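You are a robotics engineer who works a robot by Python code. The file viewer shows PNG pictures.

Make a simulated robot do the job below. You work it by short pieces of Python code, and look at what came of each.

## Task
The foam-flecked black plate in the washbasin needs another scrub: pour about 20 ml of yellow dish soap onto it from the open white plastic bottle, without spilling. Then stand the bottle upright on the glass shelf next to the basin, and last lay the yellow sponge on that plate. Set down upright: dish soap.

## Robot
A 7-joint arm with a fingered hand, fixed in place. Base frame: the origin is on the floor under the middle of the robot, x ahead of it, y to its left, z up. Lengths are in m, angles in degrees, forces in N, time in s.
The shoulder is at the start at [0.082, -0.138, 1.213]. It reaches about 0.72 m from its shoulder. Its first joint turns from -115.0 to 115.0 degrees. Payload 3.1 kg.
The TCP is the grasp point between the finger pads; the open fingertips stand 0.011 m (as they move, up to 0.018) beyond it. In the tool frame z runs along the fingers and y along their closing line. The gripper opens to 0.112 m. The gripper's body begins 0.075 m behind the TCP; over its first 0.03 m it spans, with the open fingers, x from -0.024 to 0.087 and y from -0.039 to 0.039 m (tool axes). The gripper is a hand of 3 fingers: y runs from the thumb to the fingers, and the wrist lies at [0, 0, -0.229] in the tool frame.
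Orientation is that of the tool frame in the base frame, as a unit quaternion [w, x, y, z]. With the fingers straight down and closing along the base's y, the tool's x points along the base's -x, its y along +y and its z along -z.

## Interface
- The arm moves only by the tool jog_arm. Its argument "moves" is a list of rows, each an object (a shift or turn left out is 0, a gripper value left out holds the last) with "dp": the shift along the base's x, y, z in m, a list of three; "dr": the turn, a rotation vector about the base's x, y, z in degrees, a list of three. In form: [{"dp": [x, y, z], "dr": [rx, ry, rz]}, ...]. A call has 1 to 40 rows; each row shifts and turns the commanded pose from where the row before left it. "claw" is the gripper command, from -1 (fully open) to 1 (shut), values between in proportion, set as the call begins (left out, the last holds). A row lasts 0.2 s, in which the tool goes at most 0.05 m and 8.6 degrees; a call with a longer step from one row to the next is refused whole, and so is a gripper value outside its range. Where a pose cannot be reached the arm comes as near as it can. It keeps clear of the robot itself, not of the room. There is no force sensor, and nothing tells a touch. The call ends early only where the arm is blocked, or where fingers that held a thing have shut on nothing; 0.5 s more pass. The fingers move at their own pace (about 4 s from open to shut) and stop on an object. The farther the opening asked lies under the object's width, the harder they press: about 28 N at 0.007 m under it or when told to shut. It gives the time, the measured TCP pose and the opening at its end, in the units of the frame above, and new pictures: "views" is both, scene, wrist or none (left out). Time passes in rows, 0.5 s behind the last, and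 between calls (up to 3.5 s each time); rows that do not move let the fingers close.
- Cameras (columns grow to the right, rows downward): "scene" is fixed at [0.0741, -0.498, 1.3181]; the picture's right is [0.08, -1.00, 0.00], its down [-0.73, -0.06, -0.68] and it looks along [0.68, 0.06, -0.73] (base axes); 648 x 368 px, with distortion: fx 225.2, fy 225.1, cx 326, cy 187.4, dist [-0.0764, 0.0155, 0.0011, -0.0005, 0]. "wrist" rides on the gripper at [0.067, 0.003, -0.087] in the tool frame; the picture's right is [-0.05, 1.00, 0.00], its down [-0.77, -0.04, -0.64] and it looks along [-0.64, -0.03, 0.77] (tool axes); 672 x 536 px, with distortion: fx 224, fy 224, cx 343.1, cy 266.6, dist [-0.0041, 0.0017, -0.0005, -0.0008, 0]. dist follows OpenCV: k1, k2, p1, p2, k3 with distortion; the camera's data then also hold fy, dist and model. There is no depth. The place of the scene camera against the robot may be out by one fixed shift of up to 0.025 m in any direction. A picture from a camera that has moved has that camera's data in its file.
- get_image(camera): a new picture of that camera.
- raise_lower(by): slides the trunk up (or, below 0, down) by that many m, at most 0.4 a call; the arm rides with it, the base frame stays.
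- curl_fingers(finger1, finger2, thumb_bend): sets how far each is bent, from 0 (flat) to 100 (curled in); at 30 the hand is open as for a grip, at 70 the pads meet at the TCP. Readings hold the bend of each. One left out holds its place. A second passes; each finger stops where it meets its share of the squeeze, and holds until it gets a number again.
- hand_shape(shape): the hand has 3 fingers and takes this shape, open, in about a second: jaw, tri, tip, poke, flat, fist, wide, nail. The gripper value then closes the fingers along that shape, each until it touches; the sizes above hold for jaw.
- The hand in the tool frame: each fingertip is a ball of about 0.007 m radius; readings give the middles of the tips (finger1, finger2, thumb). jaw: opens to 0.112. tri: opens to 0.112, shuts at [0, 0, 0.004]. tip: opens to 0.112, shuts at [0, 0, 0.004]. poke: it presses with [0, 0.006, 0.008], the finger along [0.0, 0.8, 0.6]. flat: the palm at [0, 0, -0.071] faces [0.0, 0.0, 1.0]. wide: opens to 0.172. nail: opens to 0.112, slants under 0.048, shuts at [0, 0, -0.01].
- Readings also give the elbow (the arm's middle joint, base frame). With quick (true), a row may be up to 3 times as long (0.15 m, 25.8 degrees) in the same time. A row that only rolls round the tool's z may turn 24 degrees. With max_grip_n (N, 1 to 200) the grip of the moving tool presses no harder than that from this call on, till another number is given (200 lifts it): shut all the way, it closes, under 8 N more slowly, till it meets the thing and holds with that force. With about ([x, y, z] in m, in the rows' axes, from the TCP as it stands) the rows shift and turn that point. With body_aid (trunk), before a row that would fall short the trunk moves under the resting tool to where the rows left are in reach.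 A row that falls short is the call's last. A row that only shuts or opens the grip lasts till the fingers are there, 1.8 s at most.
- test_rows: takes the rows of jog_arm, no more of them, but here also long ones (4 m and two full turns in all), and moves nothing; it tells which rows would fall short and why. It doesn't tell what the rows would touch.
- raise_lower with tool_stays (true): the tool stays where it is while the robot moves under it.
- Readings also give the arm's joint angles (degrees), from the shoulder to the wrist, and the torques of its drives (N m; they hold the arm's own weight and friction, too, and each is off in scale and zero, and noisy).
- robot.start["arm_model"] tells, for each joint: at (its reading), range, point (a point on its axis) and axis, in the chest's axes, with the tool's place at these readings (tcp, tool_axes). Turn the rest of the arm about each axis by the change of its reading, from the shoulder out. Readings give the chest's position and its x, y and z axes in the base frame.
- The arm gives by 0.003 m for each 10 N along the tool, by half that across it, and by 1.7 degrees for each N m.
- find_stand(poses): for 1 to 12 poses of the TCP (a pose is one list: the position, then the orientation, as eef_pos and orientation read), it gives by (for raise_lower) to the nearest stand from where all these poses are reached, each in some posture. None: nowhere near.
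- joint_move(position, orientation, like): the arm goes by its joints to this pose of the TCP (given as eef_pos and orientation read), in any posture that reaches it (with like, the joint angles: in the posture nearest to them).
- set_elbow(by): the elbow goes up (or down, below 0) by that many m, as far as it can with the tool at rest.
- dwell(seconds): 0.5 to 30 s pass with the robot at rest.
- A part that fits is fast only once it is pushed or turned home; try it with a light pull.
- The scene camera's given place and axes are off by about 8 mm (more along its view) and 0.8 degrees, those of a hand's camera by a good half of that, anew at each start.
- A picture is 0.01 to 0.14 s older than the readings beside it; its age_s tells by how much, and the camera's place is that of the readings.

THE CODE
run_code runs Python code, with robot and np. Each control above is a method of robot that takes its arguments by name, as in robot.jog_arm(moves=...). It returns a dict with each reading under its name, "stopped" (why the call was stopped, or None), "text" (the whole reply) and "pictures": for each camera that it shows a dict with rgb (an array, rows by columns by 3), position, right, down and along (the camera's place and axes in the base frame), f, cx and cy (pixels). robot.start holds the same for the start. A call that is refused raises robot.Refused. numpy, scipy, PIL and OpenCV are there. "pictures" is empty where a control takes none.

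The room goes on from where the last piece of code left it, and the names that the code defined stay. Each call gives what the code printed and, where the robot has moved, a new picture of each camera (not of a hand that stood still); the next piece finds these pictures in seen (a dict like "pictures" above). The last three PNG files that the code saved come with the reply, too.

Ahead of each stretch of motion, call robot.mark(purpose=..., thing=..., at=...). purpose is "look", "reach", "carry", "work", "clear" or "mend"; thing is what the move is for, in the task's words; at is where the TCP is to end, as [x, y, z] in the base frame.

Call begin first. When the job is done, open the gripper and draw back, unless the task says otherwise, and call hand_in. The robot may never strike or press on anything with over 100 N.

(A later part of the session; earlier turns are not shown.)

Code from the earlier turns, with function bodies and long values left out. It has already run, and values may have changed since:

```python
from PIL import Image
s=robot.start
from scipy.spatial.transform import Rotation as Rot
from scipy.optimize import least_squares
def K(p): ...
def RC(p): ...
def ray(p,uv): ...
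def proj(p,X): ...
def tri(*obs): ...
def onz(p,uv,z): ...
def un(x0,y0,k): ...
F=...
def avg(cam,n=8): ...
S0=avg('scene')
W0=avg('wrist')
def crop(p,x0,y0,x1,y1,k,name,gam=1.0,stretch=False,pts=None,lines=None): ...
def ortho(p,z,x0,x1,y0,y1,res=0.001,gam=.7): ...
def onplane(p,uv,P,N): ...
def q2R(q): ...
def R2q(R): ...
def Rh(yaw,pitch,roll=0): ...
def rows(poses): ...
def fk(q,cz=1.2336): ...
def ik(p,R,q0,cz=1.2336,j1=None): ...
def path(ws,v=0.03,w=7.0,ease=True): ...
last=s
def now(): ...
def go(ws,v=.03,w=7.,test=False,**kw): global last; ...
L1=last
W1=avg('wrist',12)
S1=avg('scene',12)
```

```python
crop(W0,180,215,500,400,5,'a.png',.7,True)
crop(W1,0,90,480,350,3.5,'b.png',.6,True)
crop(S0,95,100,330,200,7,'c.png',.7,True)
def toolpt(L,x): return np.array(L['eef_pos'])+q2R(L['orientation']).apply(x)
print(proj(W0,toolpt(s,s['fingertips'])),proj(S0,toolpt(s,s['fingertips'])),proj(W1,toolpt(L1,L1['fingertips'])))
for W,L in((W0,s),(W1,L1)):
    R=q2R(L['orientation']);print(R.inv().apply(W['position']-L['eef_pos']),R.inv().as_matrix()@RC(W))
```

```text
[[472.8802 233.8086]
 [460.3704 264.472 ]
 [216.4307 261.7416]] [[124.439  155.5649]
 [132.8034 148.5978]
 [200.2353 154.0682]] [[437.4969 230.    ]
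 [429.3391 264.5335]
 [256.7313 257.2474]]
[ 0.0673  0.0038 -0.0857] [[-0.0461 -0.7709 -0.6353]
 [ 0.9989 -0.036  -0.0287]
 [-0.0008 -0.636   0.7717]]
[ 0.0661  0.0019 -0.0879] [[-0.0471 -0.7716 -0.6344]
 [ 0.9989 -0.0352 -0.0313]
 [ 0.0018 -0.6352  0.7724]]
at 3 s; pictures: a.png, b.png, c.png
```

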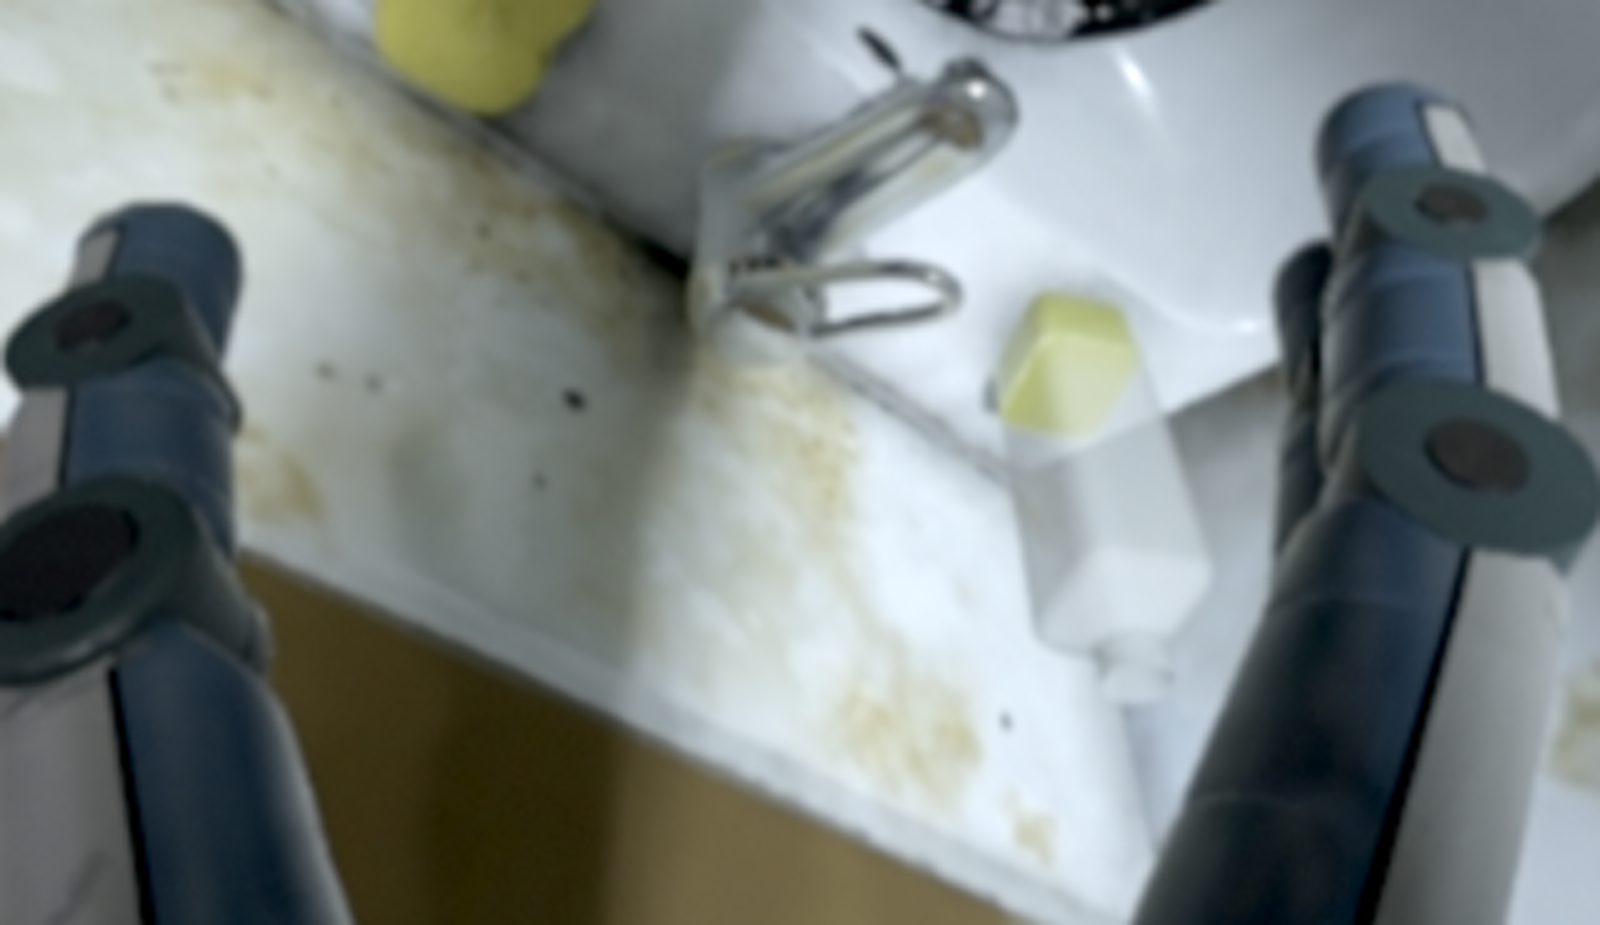

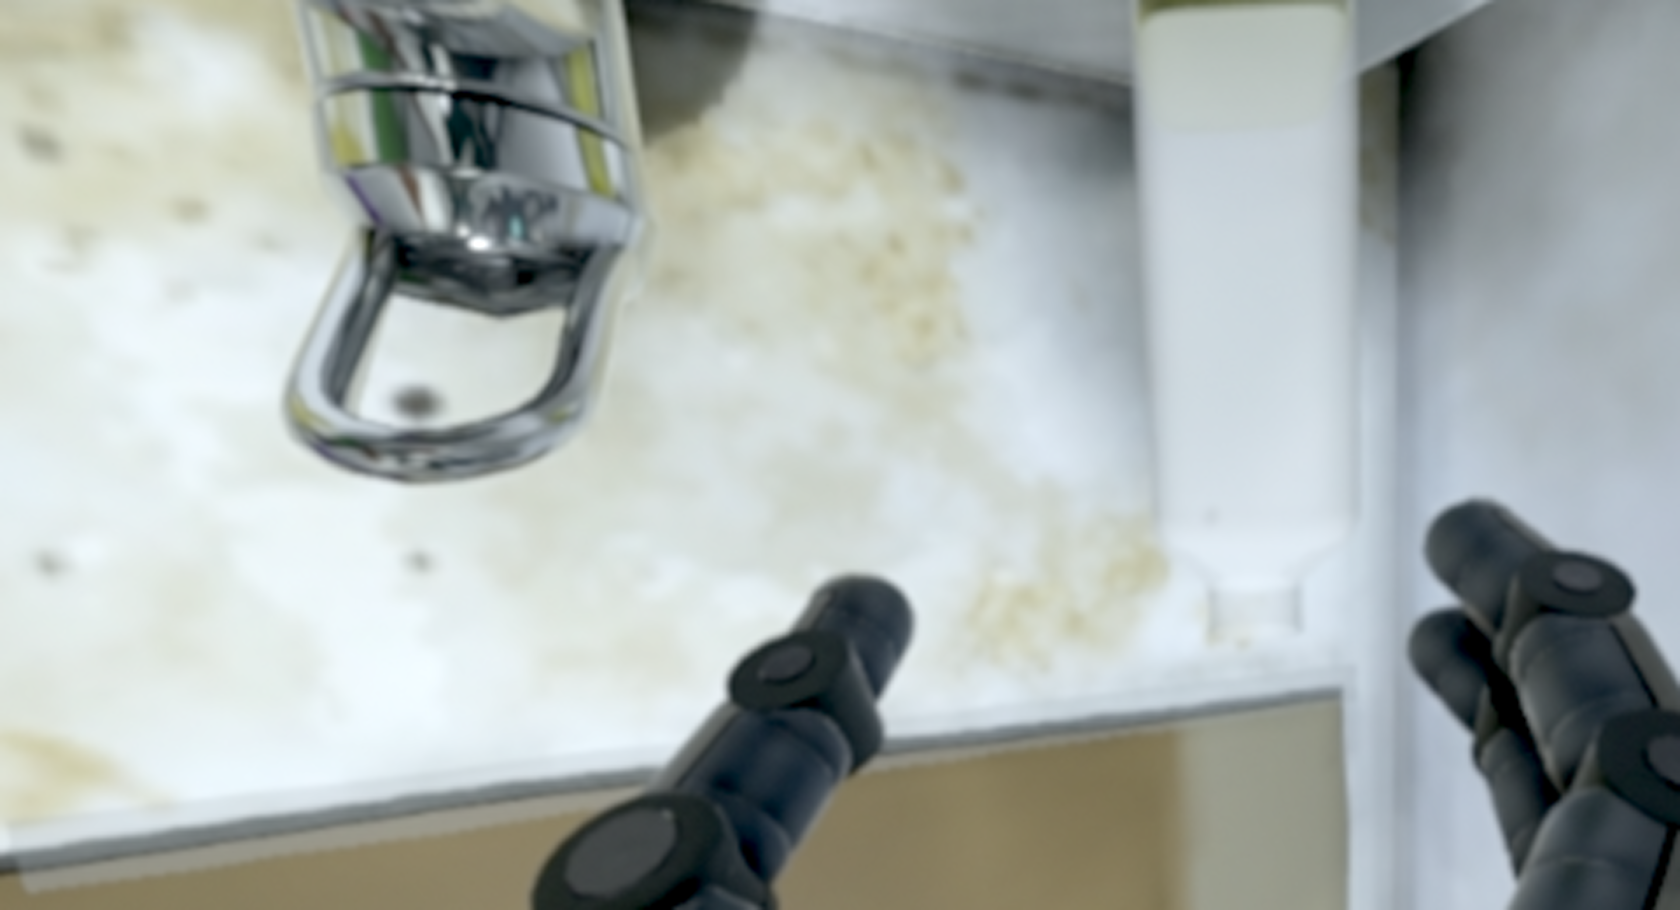

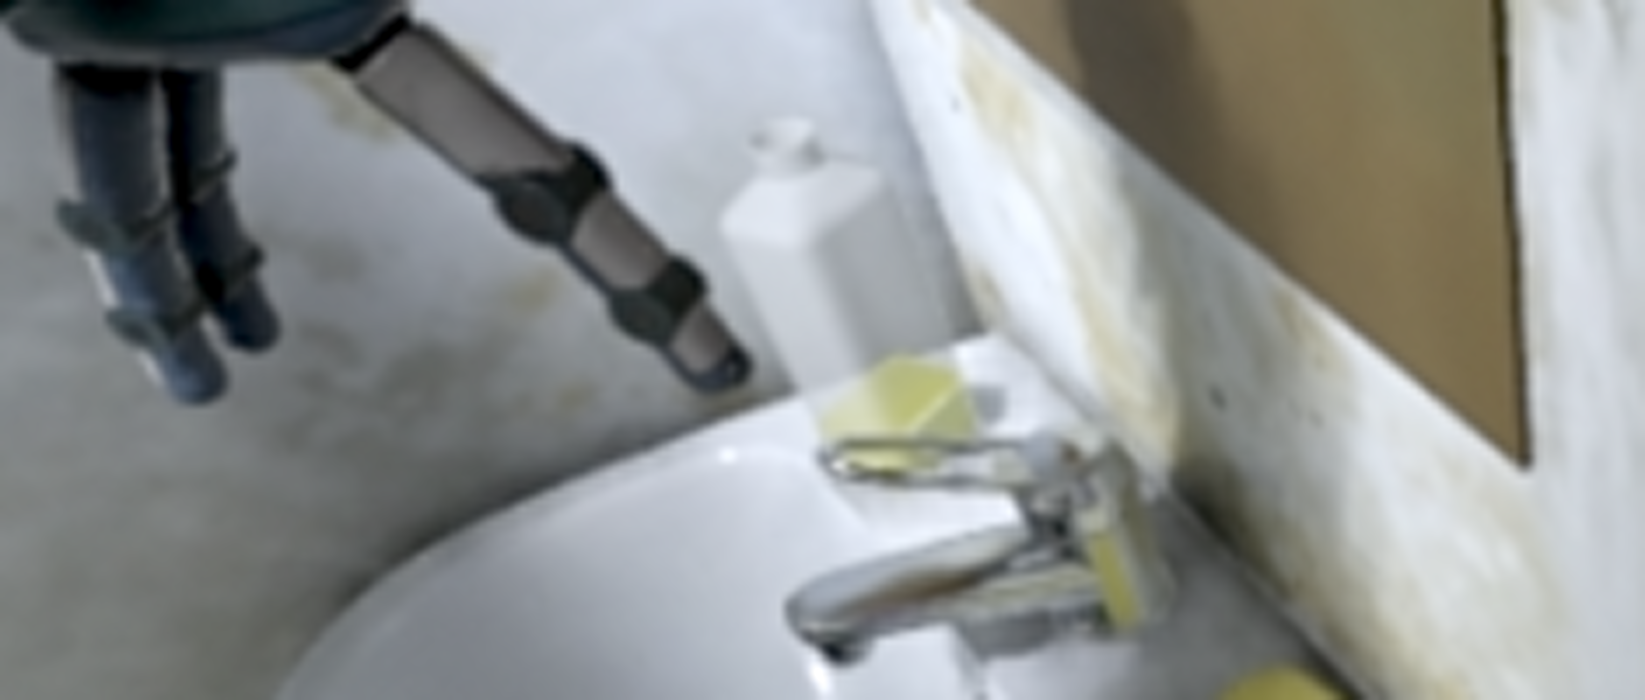

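```python
A0=un(180,215,5);B1=un(0,90,3.5);C0=un(95,100,7);N1=un(310,190,11);aS=un(185,105,11);bW=un(350,255,10)
V={'S':S0,'W0':W0,'W1':W1}
OB={k:[('S',u,1.),('W0',v,1.)] for k,(u,v) in F.items() if k in('ring','shelfc','disc','t1','t2','t3','mirror','win','foam','overflow')}
OB['dot1']=[('S',aS(922,567),.4),('W0',A0(573,399),.4),('W1',B1(417,402),.4)]
OB['dot2']=[('S',aS(511,107),.4),('W0',A0(1006,721),.4),('W1',N1(397,522),.4)]
OB['dot3']=[('W0',A0(539,481),.4),('W1',B1(418,561),.4)]
OB['dot4']=[('W0',A0(374,382),.4),('W1',B1(49,563),.4)]
OB['dot5']=[('W0',A0(484,231),.5),('W1',B1(42,145),.8)]
OB['mouth']=[('S',aS(240,155),.7),('W0',bW(575,968),.7),('W1',N1(535,897),.7)]
KN=[]
t0=toolpt(s,[[.01,.063,.004],[-.01,.063,.004],[0,-.064,.003]]);t1=toolpt(L1,L1['fingertips'])
for X,uv in zip(t0,[A0(1392,160),A0(1342,308),A0(163,280)]):KN.append(('W0',X,uv,4.))
for X,uv in zip(t1,[B1(1477,551),B1(1455,654),B1(861,625)]):KN.append(('W1',X,uv,4.))
for X,uv in zip(t0,[C0(195,375),C0(250,322),C0(717,360)]):KN.append(('S',X,uv,1.5))
def adj(p,d,e=None):
    R=RC(p);q=dict(p)
    if e is not None:d=d+e
    q['position']=p['position']+R@d[:3];R=R@Rot.from_rotvec(d[3:]).as_matrix()
    q['right'],q['down'],q['along']=R.T;return q
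def BA(show=True):
    global dW,dS,VC,PT
    ks=list(OB);wv=[k for k in V if k!='S']
    X0=np.array([tri(*[(V[v],uv) for v,uv,_ in OB[k]])[0] for k in ks])
    def cams(x):
        C={'S':adj(V['S'],x[6:12])}
        for i,v in enumerate(wv):C[v]=adj(V[v],x[:6],x[12+6*i:18+6*i])
        return C
    n=12+6*len(wv)
    def f(x):
        C=cams(x);X=x[n:].reshape(-1,3);r=[]
        for k,Xi in zip(ks,X):
            for v,uv,sg in OB[k]:r+=list((proj(C[v],Xi)[0]-uv)/sg)
        for v,Xi,uv,sg in KN:r+=list((proj(C[v],Xi)[0]-uv)/sg)
        r+=list(x[:3]/.004)+list(x[3:6]/.008)+list(x[6:9]/.014)+list(x[9:12]/.012)
        for i in range(len(wv)):r+=list(x[12+6*i:15+6*i]/.0008)+list(x[15+6*i:18+6*i]/.002)
        return r
    r=least_squares(f,np.r_[np.zeros(n),X0.ravel()],x_scale=.01,loss='soft_l1')
    dW=r.x[:6];dS=r.x[6:12];VC=cams(r.x);PT=dict(zip(ks,r.x[n:].reshape(-1,3)))
    cov=np.linalg.inv(r.jac.T@r.jac);sd=np.sqrt(np.diag(cov))
    print('cost',r.cost,'dW',dW[:3],np.degrees(dW[3:]),'dS',dS[:3],np.degrees(dS[3:]),'sdW',sd[:3],np.degrees(sd[3:6]))
    if show:
        for i,k in enumerate(ks):print(k,PT[k],sd[n+3*i:n+3*i+3],[round(float(np.linalg.norm(proj(VC[v],PT[k])[0]-uv)),1) for v,uv,_ in OB[k]])
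        print([(proj(VC[v],X)[0]-uv).round(1).tolist() for v,X,uv,_ in KN])
BA()
```

```text
cost 6.889871192165577 dW [ 0.0055 -0.005  -0.0052] [-0.0764  0.0464 -0.4266] dS [ 0.0108  0.0071 -0.0098] [-0.0801  0.0548  0.3271] sdW [0.0014 0.0013 0.0017] [0.3465 0.2596 0.3814]
ring [ 0.3872 -0.1006  0.7188] [0.0051 0.0047 0.0107] [0.2, 0.1]
shelfc [ 0.3498 -0.479   0.7462] [0.0036 0.004  0.0074] [0.5, 0.3]
disc [ 0.2022 -0.5625  0.7674] [0.0033 0.0047 0.0071] [0.6, 0.3]
t1 [ 0.3163 -0.4679  0.7521] [0.0033 0.0038 0.0071] [0.0, 0.0]
t2 [ 0.2838 -0.4995  0.7534] [0.0032 0.0041 0.0071] [0.3, 0.2]
t3 [ 0.3314 -0.519   0.8336] [0.0029 0.004  0.0056] [0.2, 0.1]
mirror [ 0.3884 -0.4575  1.0269] [0.0023 0.0031 0.0028] [0.6, 0.3]
win [ 0.3544 -0.4971  0.8745] [0.0028 0.0037 0.0049] [0.2, 0.2]
foam [ 0.3132 -0.0279  0.7396] [0.004  0.0061 0.0109] [0.4, 0.2]
overflow [ 0.4751 -0.1978  0.7916] [0.0057 0.0028 0.0082] [0.1, 0.1]
dot1 [ 0.5359 -0.3114  0.9253] [0.0019 0.0016 0.002 ] [0.4, 0.2, 0.0]
dot2 [ 0.6927 -0.1531  0.9641] [0.0032 0.0014 0.0018] [0.1, 0.2, 0.1]
dot3 [ 0.5316 -0.3152  0.965 ] [0.0017 0.0017 0.0019] [0.1, 0.1]
dot4 [ 0.4886 -0.3579  0.9612] [0.0017 0.0018 0.0021] [0.1, 0.0]
dot5 [ 0.4994 -0.3471  0.8737] [0.0021 0.002  0.0024] [0.2, 0.1]
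mouth [ 0.6137 -0.116   0.994 ] [0.0027 0.0013 0.0015] [0.6, 0.3, 0.4]
[[0.1, -0.6], [-0.4, 0.2], [-2.2, -0.4], [0.1, -4.0], [-0.0, -1.7], [4.1, -1.2], [-0.1, -0.5], [0.1, -0.4], [-0.5, -0.4]]
at 3 s; pictures: none, as the robot has not moved
```

```python
def rrect(a_,b_,r,n=12):
    pts=[]
    for i,(sx,sy) in enumerate([(1,1),(-1,1),(-1,-1),(1,-1)]):
        for t in np.linspace(i*np.pi/2,(i+1)*np.pi/2,n):pts.append([sx*(a_-r)+r*np.cos(t),sy*(b_-r)+r*np.sin(t),0])
    return np.array(pts+[pts[0]])
def dpoly(uv,L):
    A=L[:-1];B=L[1:];d=B-A;t=np.clip(((uv-A)*d).sum(1)/((d*d).sum(1)+1e-12),0,1);Q=A+d*t[:,None];D=np.linalg.norm(Q-uv,axis=1);i=D.argmin()
    w=uv-Q[i];return D[i]*np.sign(d[i,0]*w[1]-d[i,1]*w[0])
M1=un(305,30,9)
top={'W1':[M1(*x) for x in[(300,560),(450,551),(620,543),(220,575),(695,552),(320,880),(450,876),(570,868),(205,800),(680,780),(190,690),(708,670)]],
'W0':[bW(*x) for x in[(450,267),(520,278),(345,345),(315,400),(350,460),(430,477),(520,432),(560,365)]],
'S':[aS(*x) for x in[(355,550),(470,510),(480,595)]]}
def ring_(x,z,da=0): return Rot.from_euler('z',x[2]).apply(rrect(x[3]+da,x[4]+da,x[5]+da))+[x[0],x[1],z]
def f(x):
    r=[]
    for v,ps in top.items():
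        L=proj(VC[v],ring_(x,x[6]));r+=[dpoly(np.array(u),L) for u in ps]
    return r+[(x[5]-.008)/.003,(x[0]-PT['mouth'][0])/.002,(x[1]-PT['mouth'][1])/.002]
r=least_squares(f,[.614,-.116,-.3,.03,.022,.008,.855],x_scale=.01);bx=r.x;print(bx,np.degrees(bx[2]),r.fun.round(1))
e=np.array([np.cos(bx[2]),np.sin(bx[2]),0]);Pn=np.array([bx[0],bx[1],0])-e*bx[3]
print('soap bottom',onplane(VC['W1'],M1(450,157),Pn,e),'base',onplane(VC['W1'],M1(450,133),Pn-e*.001,e),'shoulder',onplane(VC['W1'],N1(535,555),Pn-e*.001,e))
Pc=np.array([bx[0],bx[1],0])
for u in [(385,745),(682,730),(388,905),(688,885)]:print('neck',onplane(VC['W1'],N1(*u),Pc,e))
Ls=[ring_(bx,bx[6]),ring_(bx,.822,.001),ring_(bx,.965,.001)]
crop(VC['W1'],290,30,430,290,4,'a.png',.7,True,lines=Ls);crop(VC['W0'],350,255,440,370,8,'b.png',1.0,True,lines=Ls);crop(VC['S'],185,105,275,205,9,'c.png',1.2,True,lines=Ls)
```

```text
[ 0.6134 -0.1161 -0.3054  0.03    0.024   0.0095  0.8525] -17.49847677025408 [-0.3 -0.1 -0.1 -0.3 -0.1 -0.2  0.  -0.3  0.3  0.2 -0.3 -0.2  0.7  1.1  0.   0.   0.1  0.3  0.3  0.  -0.3  0.2  1.   0.5 -0.1 -0. ]
soap bottom [ 0.5849 -0.1068  0.8243] base [ 0.5839 -0.1065  0.8233] shoulder [ 0.5837 -0.1071  0.9624]
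neck [ 0.6097 -0.128   0.9802]
neck [ 0.6175 -0.1031  0.9797]
neck [ 0.6096 -0.1282  0.9945]
neck [ 0.6176 -0.1028  0.9935]
at 3 s; pictures: a.png, b.png, c.png
```

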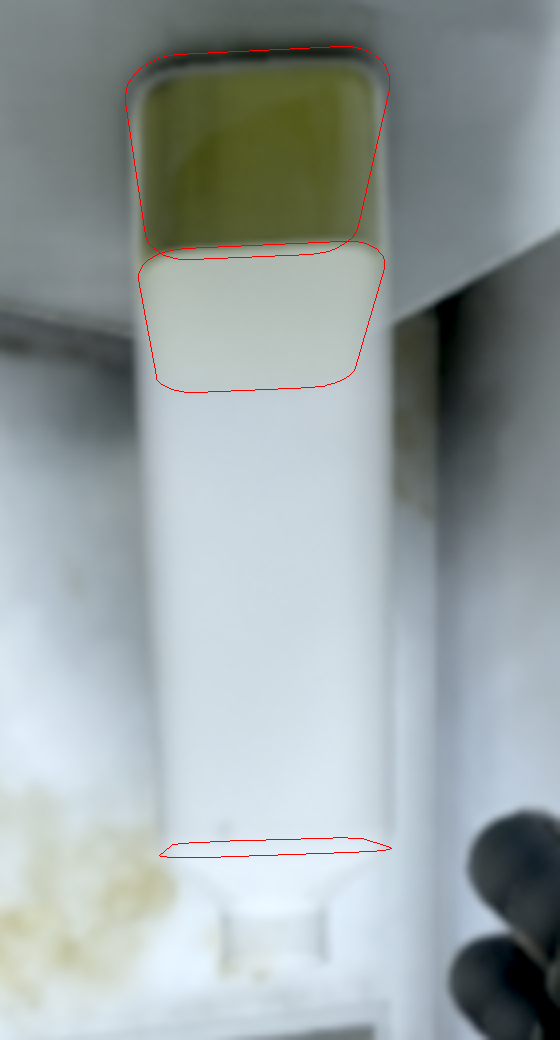

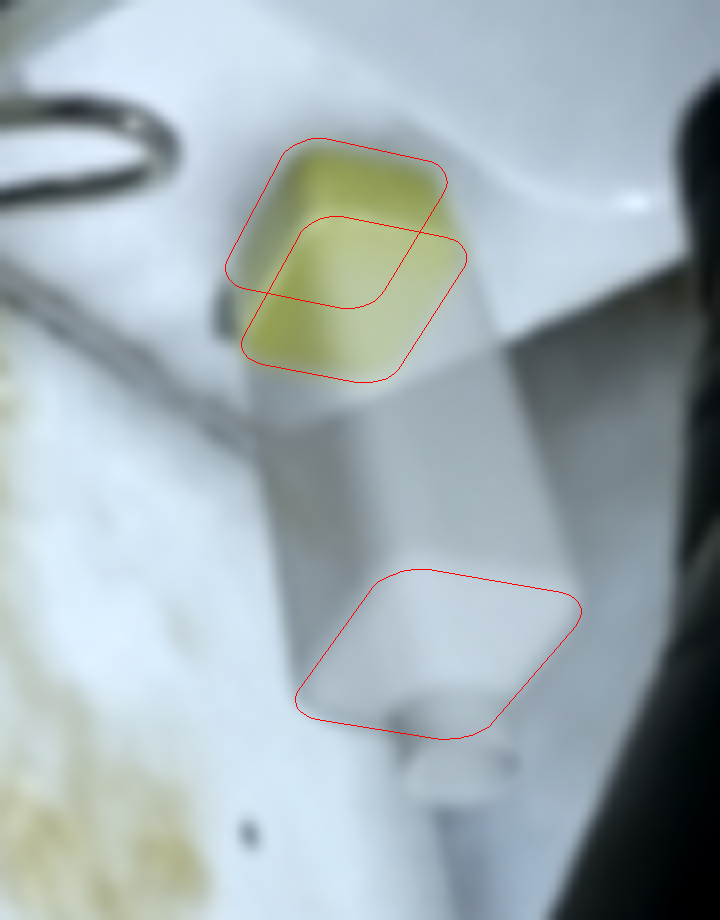

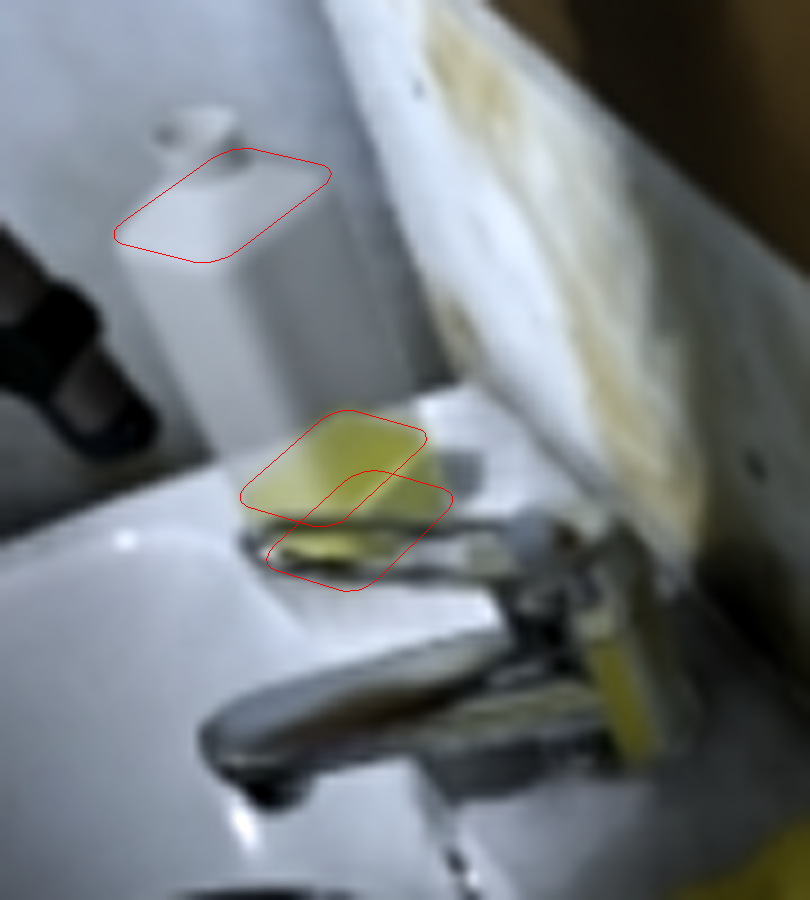

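```python
Rg=Rh(-17.5,30)
robot.mark(purpose='reach',thing='open white plastic bottle of dish soap',at=[.611,-.1154,.902])
go([([.56,-.100,.936],Rg),([.611,-.1154,.902],Rg)],v=.022)
def shot(n=10):
    return adj(avg('wrist',n),dW),adj(avg('scene',n),dS)
W2r=avg('wrist',12);W2=adj(W2r,dW);L2=last
crop(W2,200,0,480,420,3,'a.png',.7,True,lines=Ls)
```

```text
8 clock: 5.3
eef_pos: [0.6105, -0.1166, 0.9036]
orientation: [0.492, 0.13, 0.858, -0.076]
gripper_width: 0.0737
shape: jaw
bend: [43.0, 43.0, 44.0]
fingertips: [[0.0102, 0.0438, 0.0049], [-0.0105, 0.0439, 0.0045], [-0.0003, -0.0453, 0.0028]]
joint angles: [61.6, -74.3, 79.6, 92.7, 32.8, -53.1, -95.0]
joint torques: [-2.24, 0.22, -7.52, -2.36, -0.06, -0.41, 0.06]
elbow: [0.3602, -0.0699, 1.237]
joints allow a turn about the tool's z of: [320.0, -80.0]
trunk travel left (down, up): [-0.81, 0.18]
chest position: [0.0026, 0.0001, 1.2307]
chest axes: [[1.0, 0.0, -0.0017], [0.0, 1.0, -0.0002], [0.0017, 0.0002, 1.0]]
at 5 s; pictures: scene, wrist, a.png
```

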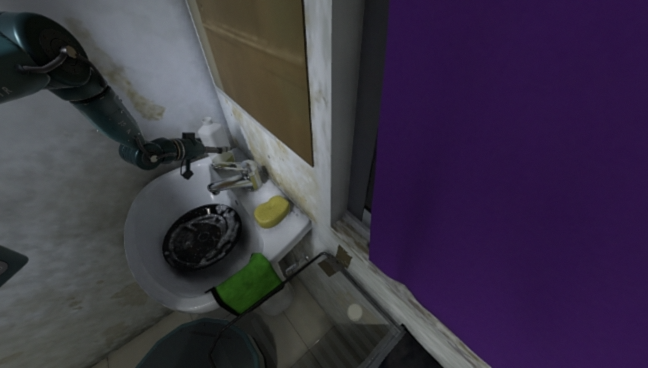

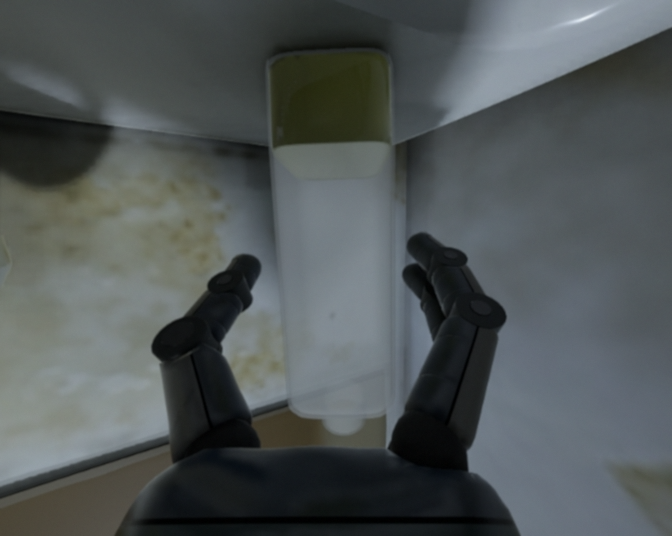

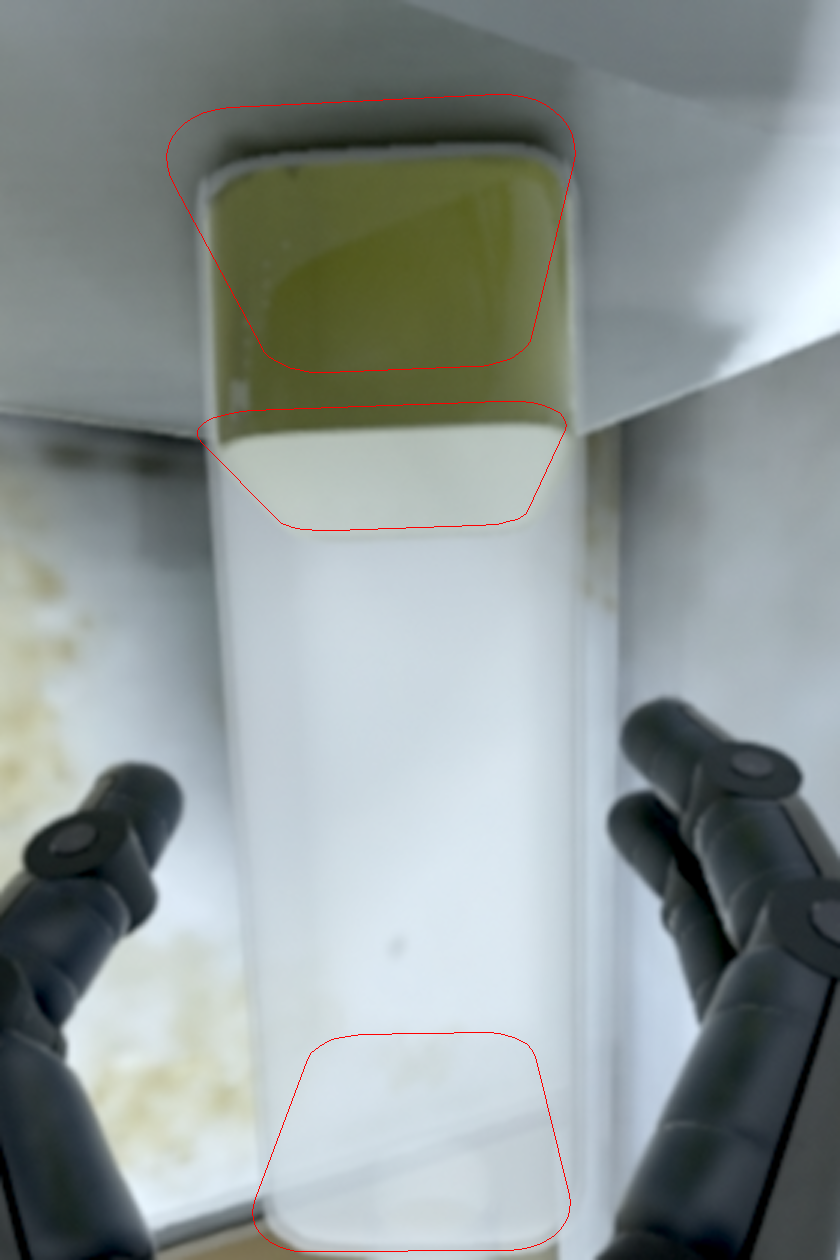

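```python
crop(W2,255,35,410,195,8,'a.png',.7,True)
crop(W2,270,290,410,450,8,'b.png',1.3,True)
V['W2']=W2r;U2=un(200,0,3)
OB['dot2'].append(('W2',U2(396,946),.5))
BA(False);print(PT['mouth'])
```

```text
cost 7.446081358844035 dW [ 0.005  -0.0053 -0.0052] [-0.1842  0.1364 -0.3812] dS [ 0.011   0.0078 -0.0094] [ 0.0198 -0.0004  0.3401] sdW [0.0013 0.0013 0.0016] [0.3462 0.2391 0.3482]
[ 0.614  -0.1158  0.9945]
at 5 s; pictures: a.png, b.png
```

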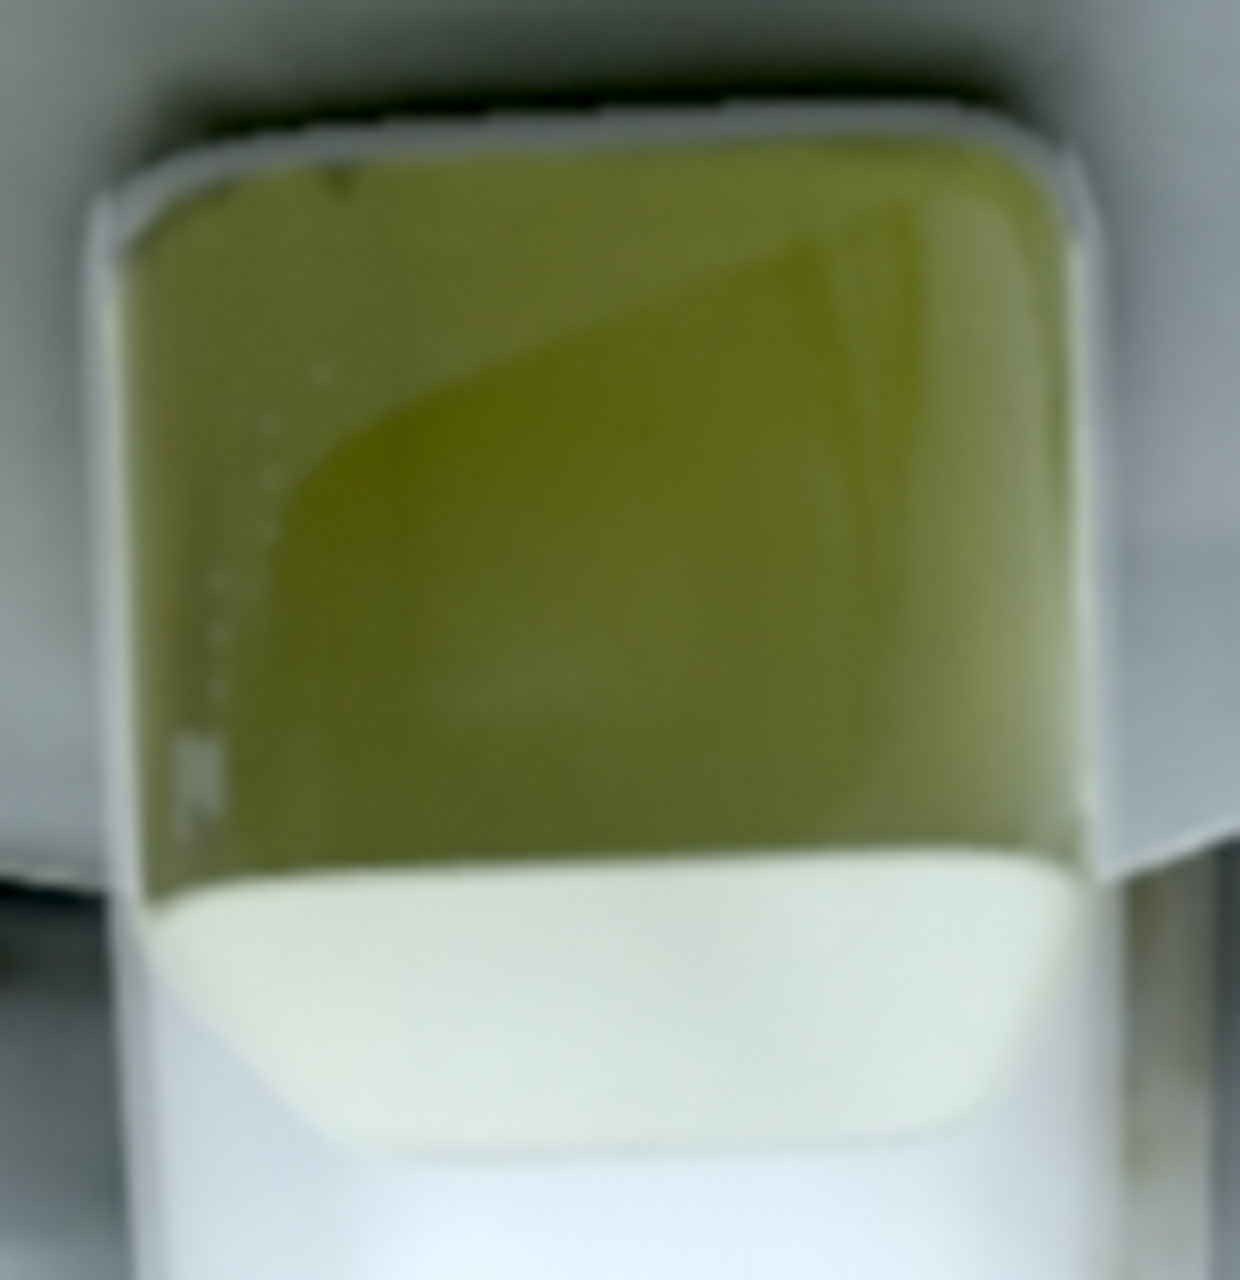

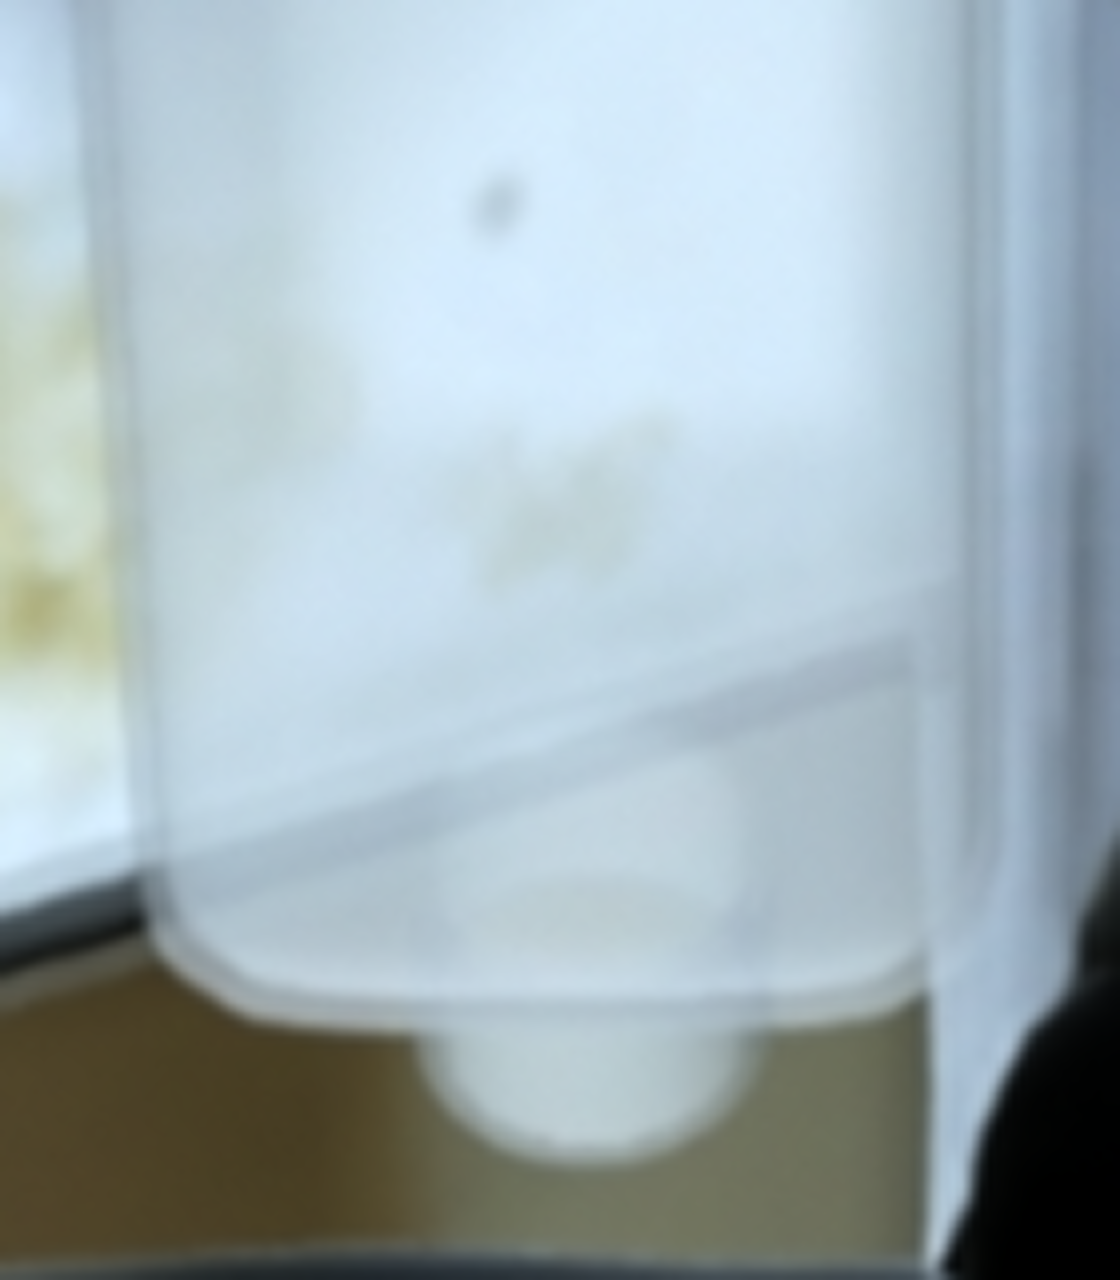

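```python
M2=un(255,35,8);N2=un(270,290,8)
top['W2']=[M2(*x) for x in[(170,900),(230,880),(400,870),(600,860),(900,848),(1010,852),(1065,872),(240,1048),(300,1110),(370,1155),(500,1163),(700,1157),(880,1148),(970,1120),(1030,1010)]]
EX={'mouth':{'W2':[N2(*x) for x in[(590,1168),(470,1128),(710,1128),(418,1040),(765,1040)]]}}
def circ(x,z,r): t=np.linspace(0,2*np.pi,49);return np.c_[x[0]+r*np.cos(t),x[1]+r*np.sin(t),0*t+z]
def BA2(show=True):
    global dW,dS,VC,PT,bx
    ks=list(OB);wv=[k for k in V if k!='S']
    X0=np.array([PT[k] if k in PT else tri(*[(adj(V[v],dS if v=='S' else dW),uv) for v,uv,_ in OB[k]])[0] for k in ks])
    def cams(x):
        C={'S':adj(V['S'],x[6:12])}
        for i,v in enumerate(wv):C[v]=adj(V[v],x[:6],x[12+6*i:18+6*i])
        return C
    n=12+6*len(wv);im=ks.index('mouth')
    def f(x):
        C=cams(x);y=x[-8:];X=x[n:-8].reshape(-1,3);r=[]
        for k,Xi in zip(ks,X):
            for v,uv,sg in OB[k]:r+=list((proj(C[v],Xi)[0]-uv)/sg)
        for v,Xi,uv,sg in KN:r+=list((proj(C[v],Xi)[0]-uv)/sg)
        r+=list(x[:3]/.004)+list(x[3:6]/.008)+list(x[6:9]/.014)+list(x[9:12]/.012)
        for i in range(len(wv)):r+=list(x[12+6*i:15+6*i]/.001)+list(x[15+6*i:18+6*i]/.002)
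        RR=ring_(y,y[6])
        for v,ps in top.items():
            L=proj(C[v],RR);r+=[dpoly(np.array(u),L)/(.4 if v in('W1','W2') else .7) for u in ps]
        L=proj(C['W2'],circ(y,X[im][2],y[7]));r+=[dpoly(np.array(u),L)/.7 for u in EX['mouth']['W2']]
        r+=list((y[:2]-X[im][:2])/.0005)
        return r
    r=least_squares(f,np.r_[dW,dS,np.zeros(n-12),X0.ravel(),bx[:7],.013],x_scale=.01,loss='soft_l1')
    dW=r.x[:6];dS=r.x[6:12];VC=cams(r.x);PT=dict(zip(ks,r.x[n:-8].reshape(-1,3)));bx=r.x[-8:]
    sd=np.sqrt(np.diag(np.linalg.inv(r.jac.T@r.jac)))
    print('cost',r.cost,'dW',dW[:3],np.degrees(dW[3:]),'dS',dS[:3],np.degrees(dS[3:]));print(bx,np.degrees(bx[2]),sd[-8:]);print(r.x[12:n].reshape(-1,6))
    if show:
        for i,k in enumerate(ks):print(k,PT[k],sd[n+3*i:n+3*i+3],[round(float(np.linalg.norm(proj(VC[v],PT[k])[0]-uv)),1) for v,uv,_ in OB[k]])
BA2()
e=np.array([np.cos(bx[2]),np.sin(bx[2]),0]);Pc=np.array([bx[0],bx[1],0]);Pn=Pc-e*bx[3]
print('base edge',tri((VC['W1'],M1(450,133)),(VC['W2'],M2(600,108))),'soapbottom',tri((VC['W1'],M1(450,157)),(VC['W2'],M2(600,146))),'shoulder',onplane(VC['W2'],N2(590,1032),Pn-.001*e,e),Pn)
print('centre in tool',now()[1].inv().apply(Pc+[0,0,.9036]-now()[0]))
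```

```text
cost 13.304583083055208 dW [ 0.0051 -0.0058 -0.0057] [-0.2703  0.1012 -0.1413] dS [ 0.012   0.01   -0.0105] [ 0.1392 -0.0187  0.6097]
[ 0.6157 -0.1158 -0.3074  0.0305  0.024   0.0098  0.8524  0.0132] -17.61401677696052 [0.0019 0.0011 0.0109 0.0004 0.0003 0.0006 0.0017 0.0004]
[[ 0.0001  0.0006 -0.     -0.0005  0.0001 -0.0002]
 [ 0.0005 -0.0001  0.0004 -0.0008  0.0001 -0.0004]
 [-0.0004 -0.0008 -0.0007  0.0011 -0.0001  0.0004]]
ring [ 0.3888 -0.0994  0.7192] [0.0046 0.004  0.0104] [0.3, 0.2]
shelfc [ 0.3502 -0.4786  0.7446] [0.0033 0.0039 0.0066] [0.5, 0.3]
disc [ 0.2018 -0.5619  0.7648] [0.0027 0.0046 0.0059] [0.6, 0.3]
t1 [ 0.3166 -0.4674  0.7504] [0.0029 0.0036 0.0063] [0.0, 0.0]
t2 [ 0.2839 -0.499   0.7514] [0.0028 0.004  0.0062] [0.3, 0.2]
t3 [ 0.3313 -0.519   0.8319] [0.0027 0.0039 0.0048] [0.2, 0.1]
mirror [ 0.388  -0.4584  1.026 ] [0.0023 0.0031 0.0023] [0.6, 0.3]
win [ 0.3542 -0.4973  0.873 ] [0.0026 0.0036 0.0042] [0.2, 0.1]
foam [ 0.3148 -0.0265  0.7399] [0.0035 0.0054 0.0106] [0.5, 0.2]
overflow [ 0.4763 -0.1973  0.7919] [0.0053 0.0025 0.0079] [0.1, 0.1]
dot1 [ 0.537  -0.3119  0.9249] [0.0016 0.0015 0.0014] [0.5, 0.2, 0.1]
dot2 [ 0.695  -0.1535  0.9651] [0.0021 0.0012 0.0015] [0.1, 0.1, 0.1, 0.1]
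dot3 [ 0.5326 -0.316   0.9647] [0.0015 0.0015 0.0013] [0.2, 0.1]
dot4 [ 0.4894 -0.3588  0.9604] [0.0015 0.0015 0.0014] [0.1, 0.0]
dot5 [ 0.5007 -0.3476  0.8728] [0.0017 0.0018 0.0017] [0.3, 0.1]
mouth [ 0.6157 -0.116   0.9951] [0.0019 0.0011 0.0014] [0.6, 0.5, 0.1]
base edge (array([ 0.5978, -0.1092,  0.8144]), np.float64(6.862698500774943e-05)) soapbottom (array([ 0.5977, -0.1092,  0.8161]), np.float64(0.00013276997778740595)) shoulder [ 0.5861 -0.1051  0.9672] [ 0.5867 -0.1066  0.    ]
centre in tool [-0.0024  0.0023  0.0041]
at 5 s; pictures: none, as the robot has not moved
```

```python
robot.mark(purpose='reach',thing='open white plastic bottle of dish soap',at=[.6115,-.115,.903])
last=robot.jog_arm(moves=[{'dp':[.0006,.0015,0]}]+[{}]*5,claw=1,max_grip_n=14);print(last['text'])
W3r=avg('wrist',10);W3=adj(W3r,dW);L3=last
```

```text
clock: 7.6
eef_pos: [0.6108, -0.1153, 0.9037]
orientation: [0.492, 0.13, 0.858, -0.076]
gripper_width: 0.0453
shape: jaw
bend: [54.0, 54.0, 53.0]
fingertips: [[0.0106, 0.0289, 0.005], [-0.0103, 0.0285, 0.005], [0.0004, -0.0321, 0.0035]]
joint angles: [61.4, -74.4, 79.4, 92.7, 33.1, -53.0, -95.2]
joint torques: [0.34, -0.35, -7.57, -2.47, -0.03, -0.49, 0.07]
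elbow: [0.3576, -0.0724, 1.2424]
joints allow a turn about the tool's z of: [320.0, -80.0]
trunk travel left (down, up): [-0.81, 0.18]
chest position: [0.0024, 0.0, 1.2307]
chest axes: [[1.0, 0.0, -0.0015], [0.0, 1.0, -0.0001], [0.0015, 0.0001, 1.0]]
at 8 s; pictures: scene, wrist
```

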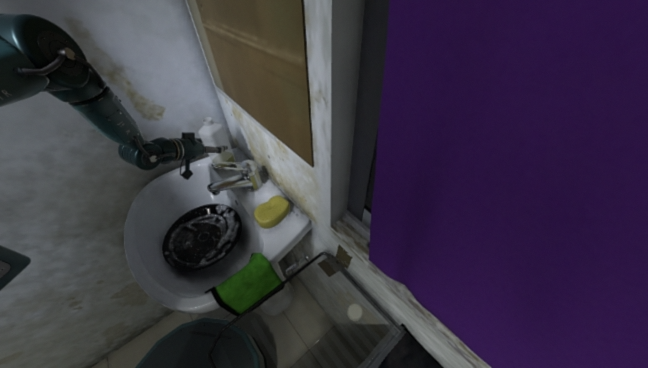

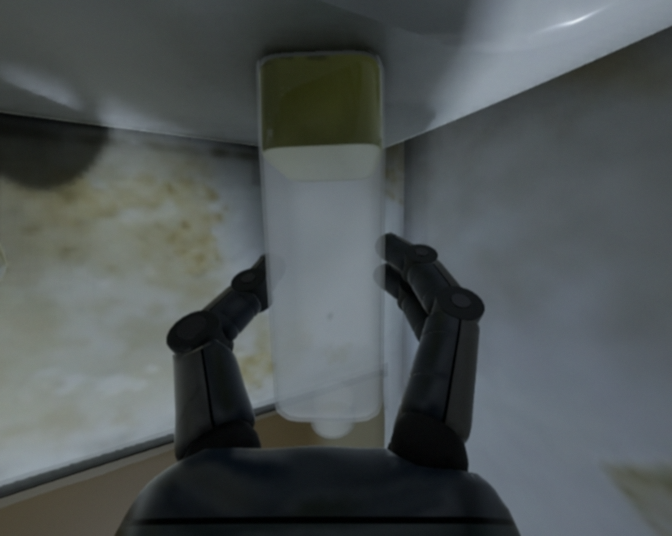

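```python
a=un(100,90,4);b=un(200,0,3);c=un(0,0,4)
rimS=[a(*x) for x in[(251,635),(275,560),(330,500),(400,463),(470,455),(535,475),(567,530),(545,605),(490,670),(420,710),(350,722),(280,700)]]
rimW=[b(*x) for x in[(424,500),(445,410),(500,340),(770,355),(792,440),(775,525),(725,600),(660,650),(580,670),(500,650),(445,595)]]
def pc(x):
    t=np.linspace(0,2*np.pi,73);return Rot.from_rotvec([x[4],x[5],0]).apply(np.c_[x[3]*np.cos(t),x[3]*np.sin(t),0*t])+x[:3]
def f(x):
    L=proj(VC['S'],pc(x));M=proj(VC['W0'],pc(x));return [dpoly(np.array(u),L) for u in rimS]+[dpoly(np.array(u),M) for u in rimW]
r=least_squares(f,[.38,-.11,.75,.11,0,0],x_scale=.01);PL=r.x;print(PL,np.degrees(PL[4:]),r.fun.round(1))
for k,(u,v) in F.items():
    X,e_=tri((VC['S'],u),(VC['W0'],v));print(k,X,round(e_,4))
Image.fromarray(np.hstack([ortho(VC['S'],0.82,.05,.75,-.6,.25),ortho(VC['W0'],0.82,.05,.75,-.6,.25)])).save('a.png')
crop(W3,245,35,400,195,8,'b.png',.7,True)
crop(W3,260,290,400,450,8,'c.png',1.3,True)
```

```text
[ 0.3863 -0.106   0.7424  0.1175 -0.017   0.0073] [-0.9746  0.4166] [-0.6 -0.2  0.3  0.5 -0.1  0.3  0.6 -0.4 -0.   0.1 -0.2 -0.3 -0.4  0.5 -0.1  0.5  0.2 -0.  -0.5  0.1  0.  -0.2 -0.2]
mouth [ 0.6223 -0.1149  0.9902] 0.0004
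ring [ 0.3887 -0.0993  0.719 ] 0.0005
spout [ 0.4448 -0.1696  0.8847] 0.0008
handle [ 0.4773 -0.1792  0.9404] 0.0015
sponge [ 0.4199 -0.335   0.84  ] 0.0005
shelfc [ 0.3505 -0.4787  0.7446] 0.001
disc [ 0.2015 -0.5617  0.7651] 0.0008
t1 [ 0.3166 -0.4674  0.7504] 0.0
t2 [ 0.2842 -0.4991  0.7514] 0.0006
t3 [ 0.3312 -0.5189  0.8319] 0.0003
basinc [ 0.4109 -0.4392  0.8074] 0.0005
mirror [ 0.3883 -0.4584  1.0264] 0.0007
win [ 0.3541 -0.4973  0.8729] 0.0004
g1 [ 0.1725 -0.2867  0.7382] 0.0073
g2 [ 0.2236 -0.2238  0.7757] 0.0035
dot1 [ 0.5378 -0.3123  0.9246] 0.0007
dot2 [ 0.6952 -0.1536  0.9651] 0.0002
foam [ 0.3145 -0.0262  0.7398] 0.0007
soap [ 0.6228 -0.1121  0.8356] 0.0023
overflow [ 0.4763 -0.1974  0.792 ] 0.0002
at 8 s; pictures: a.png, b.png, c.png
```

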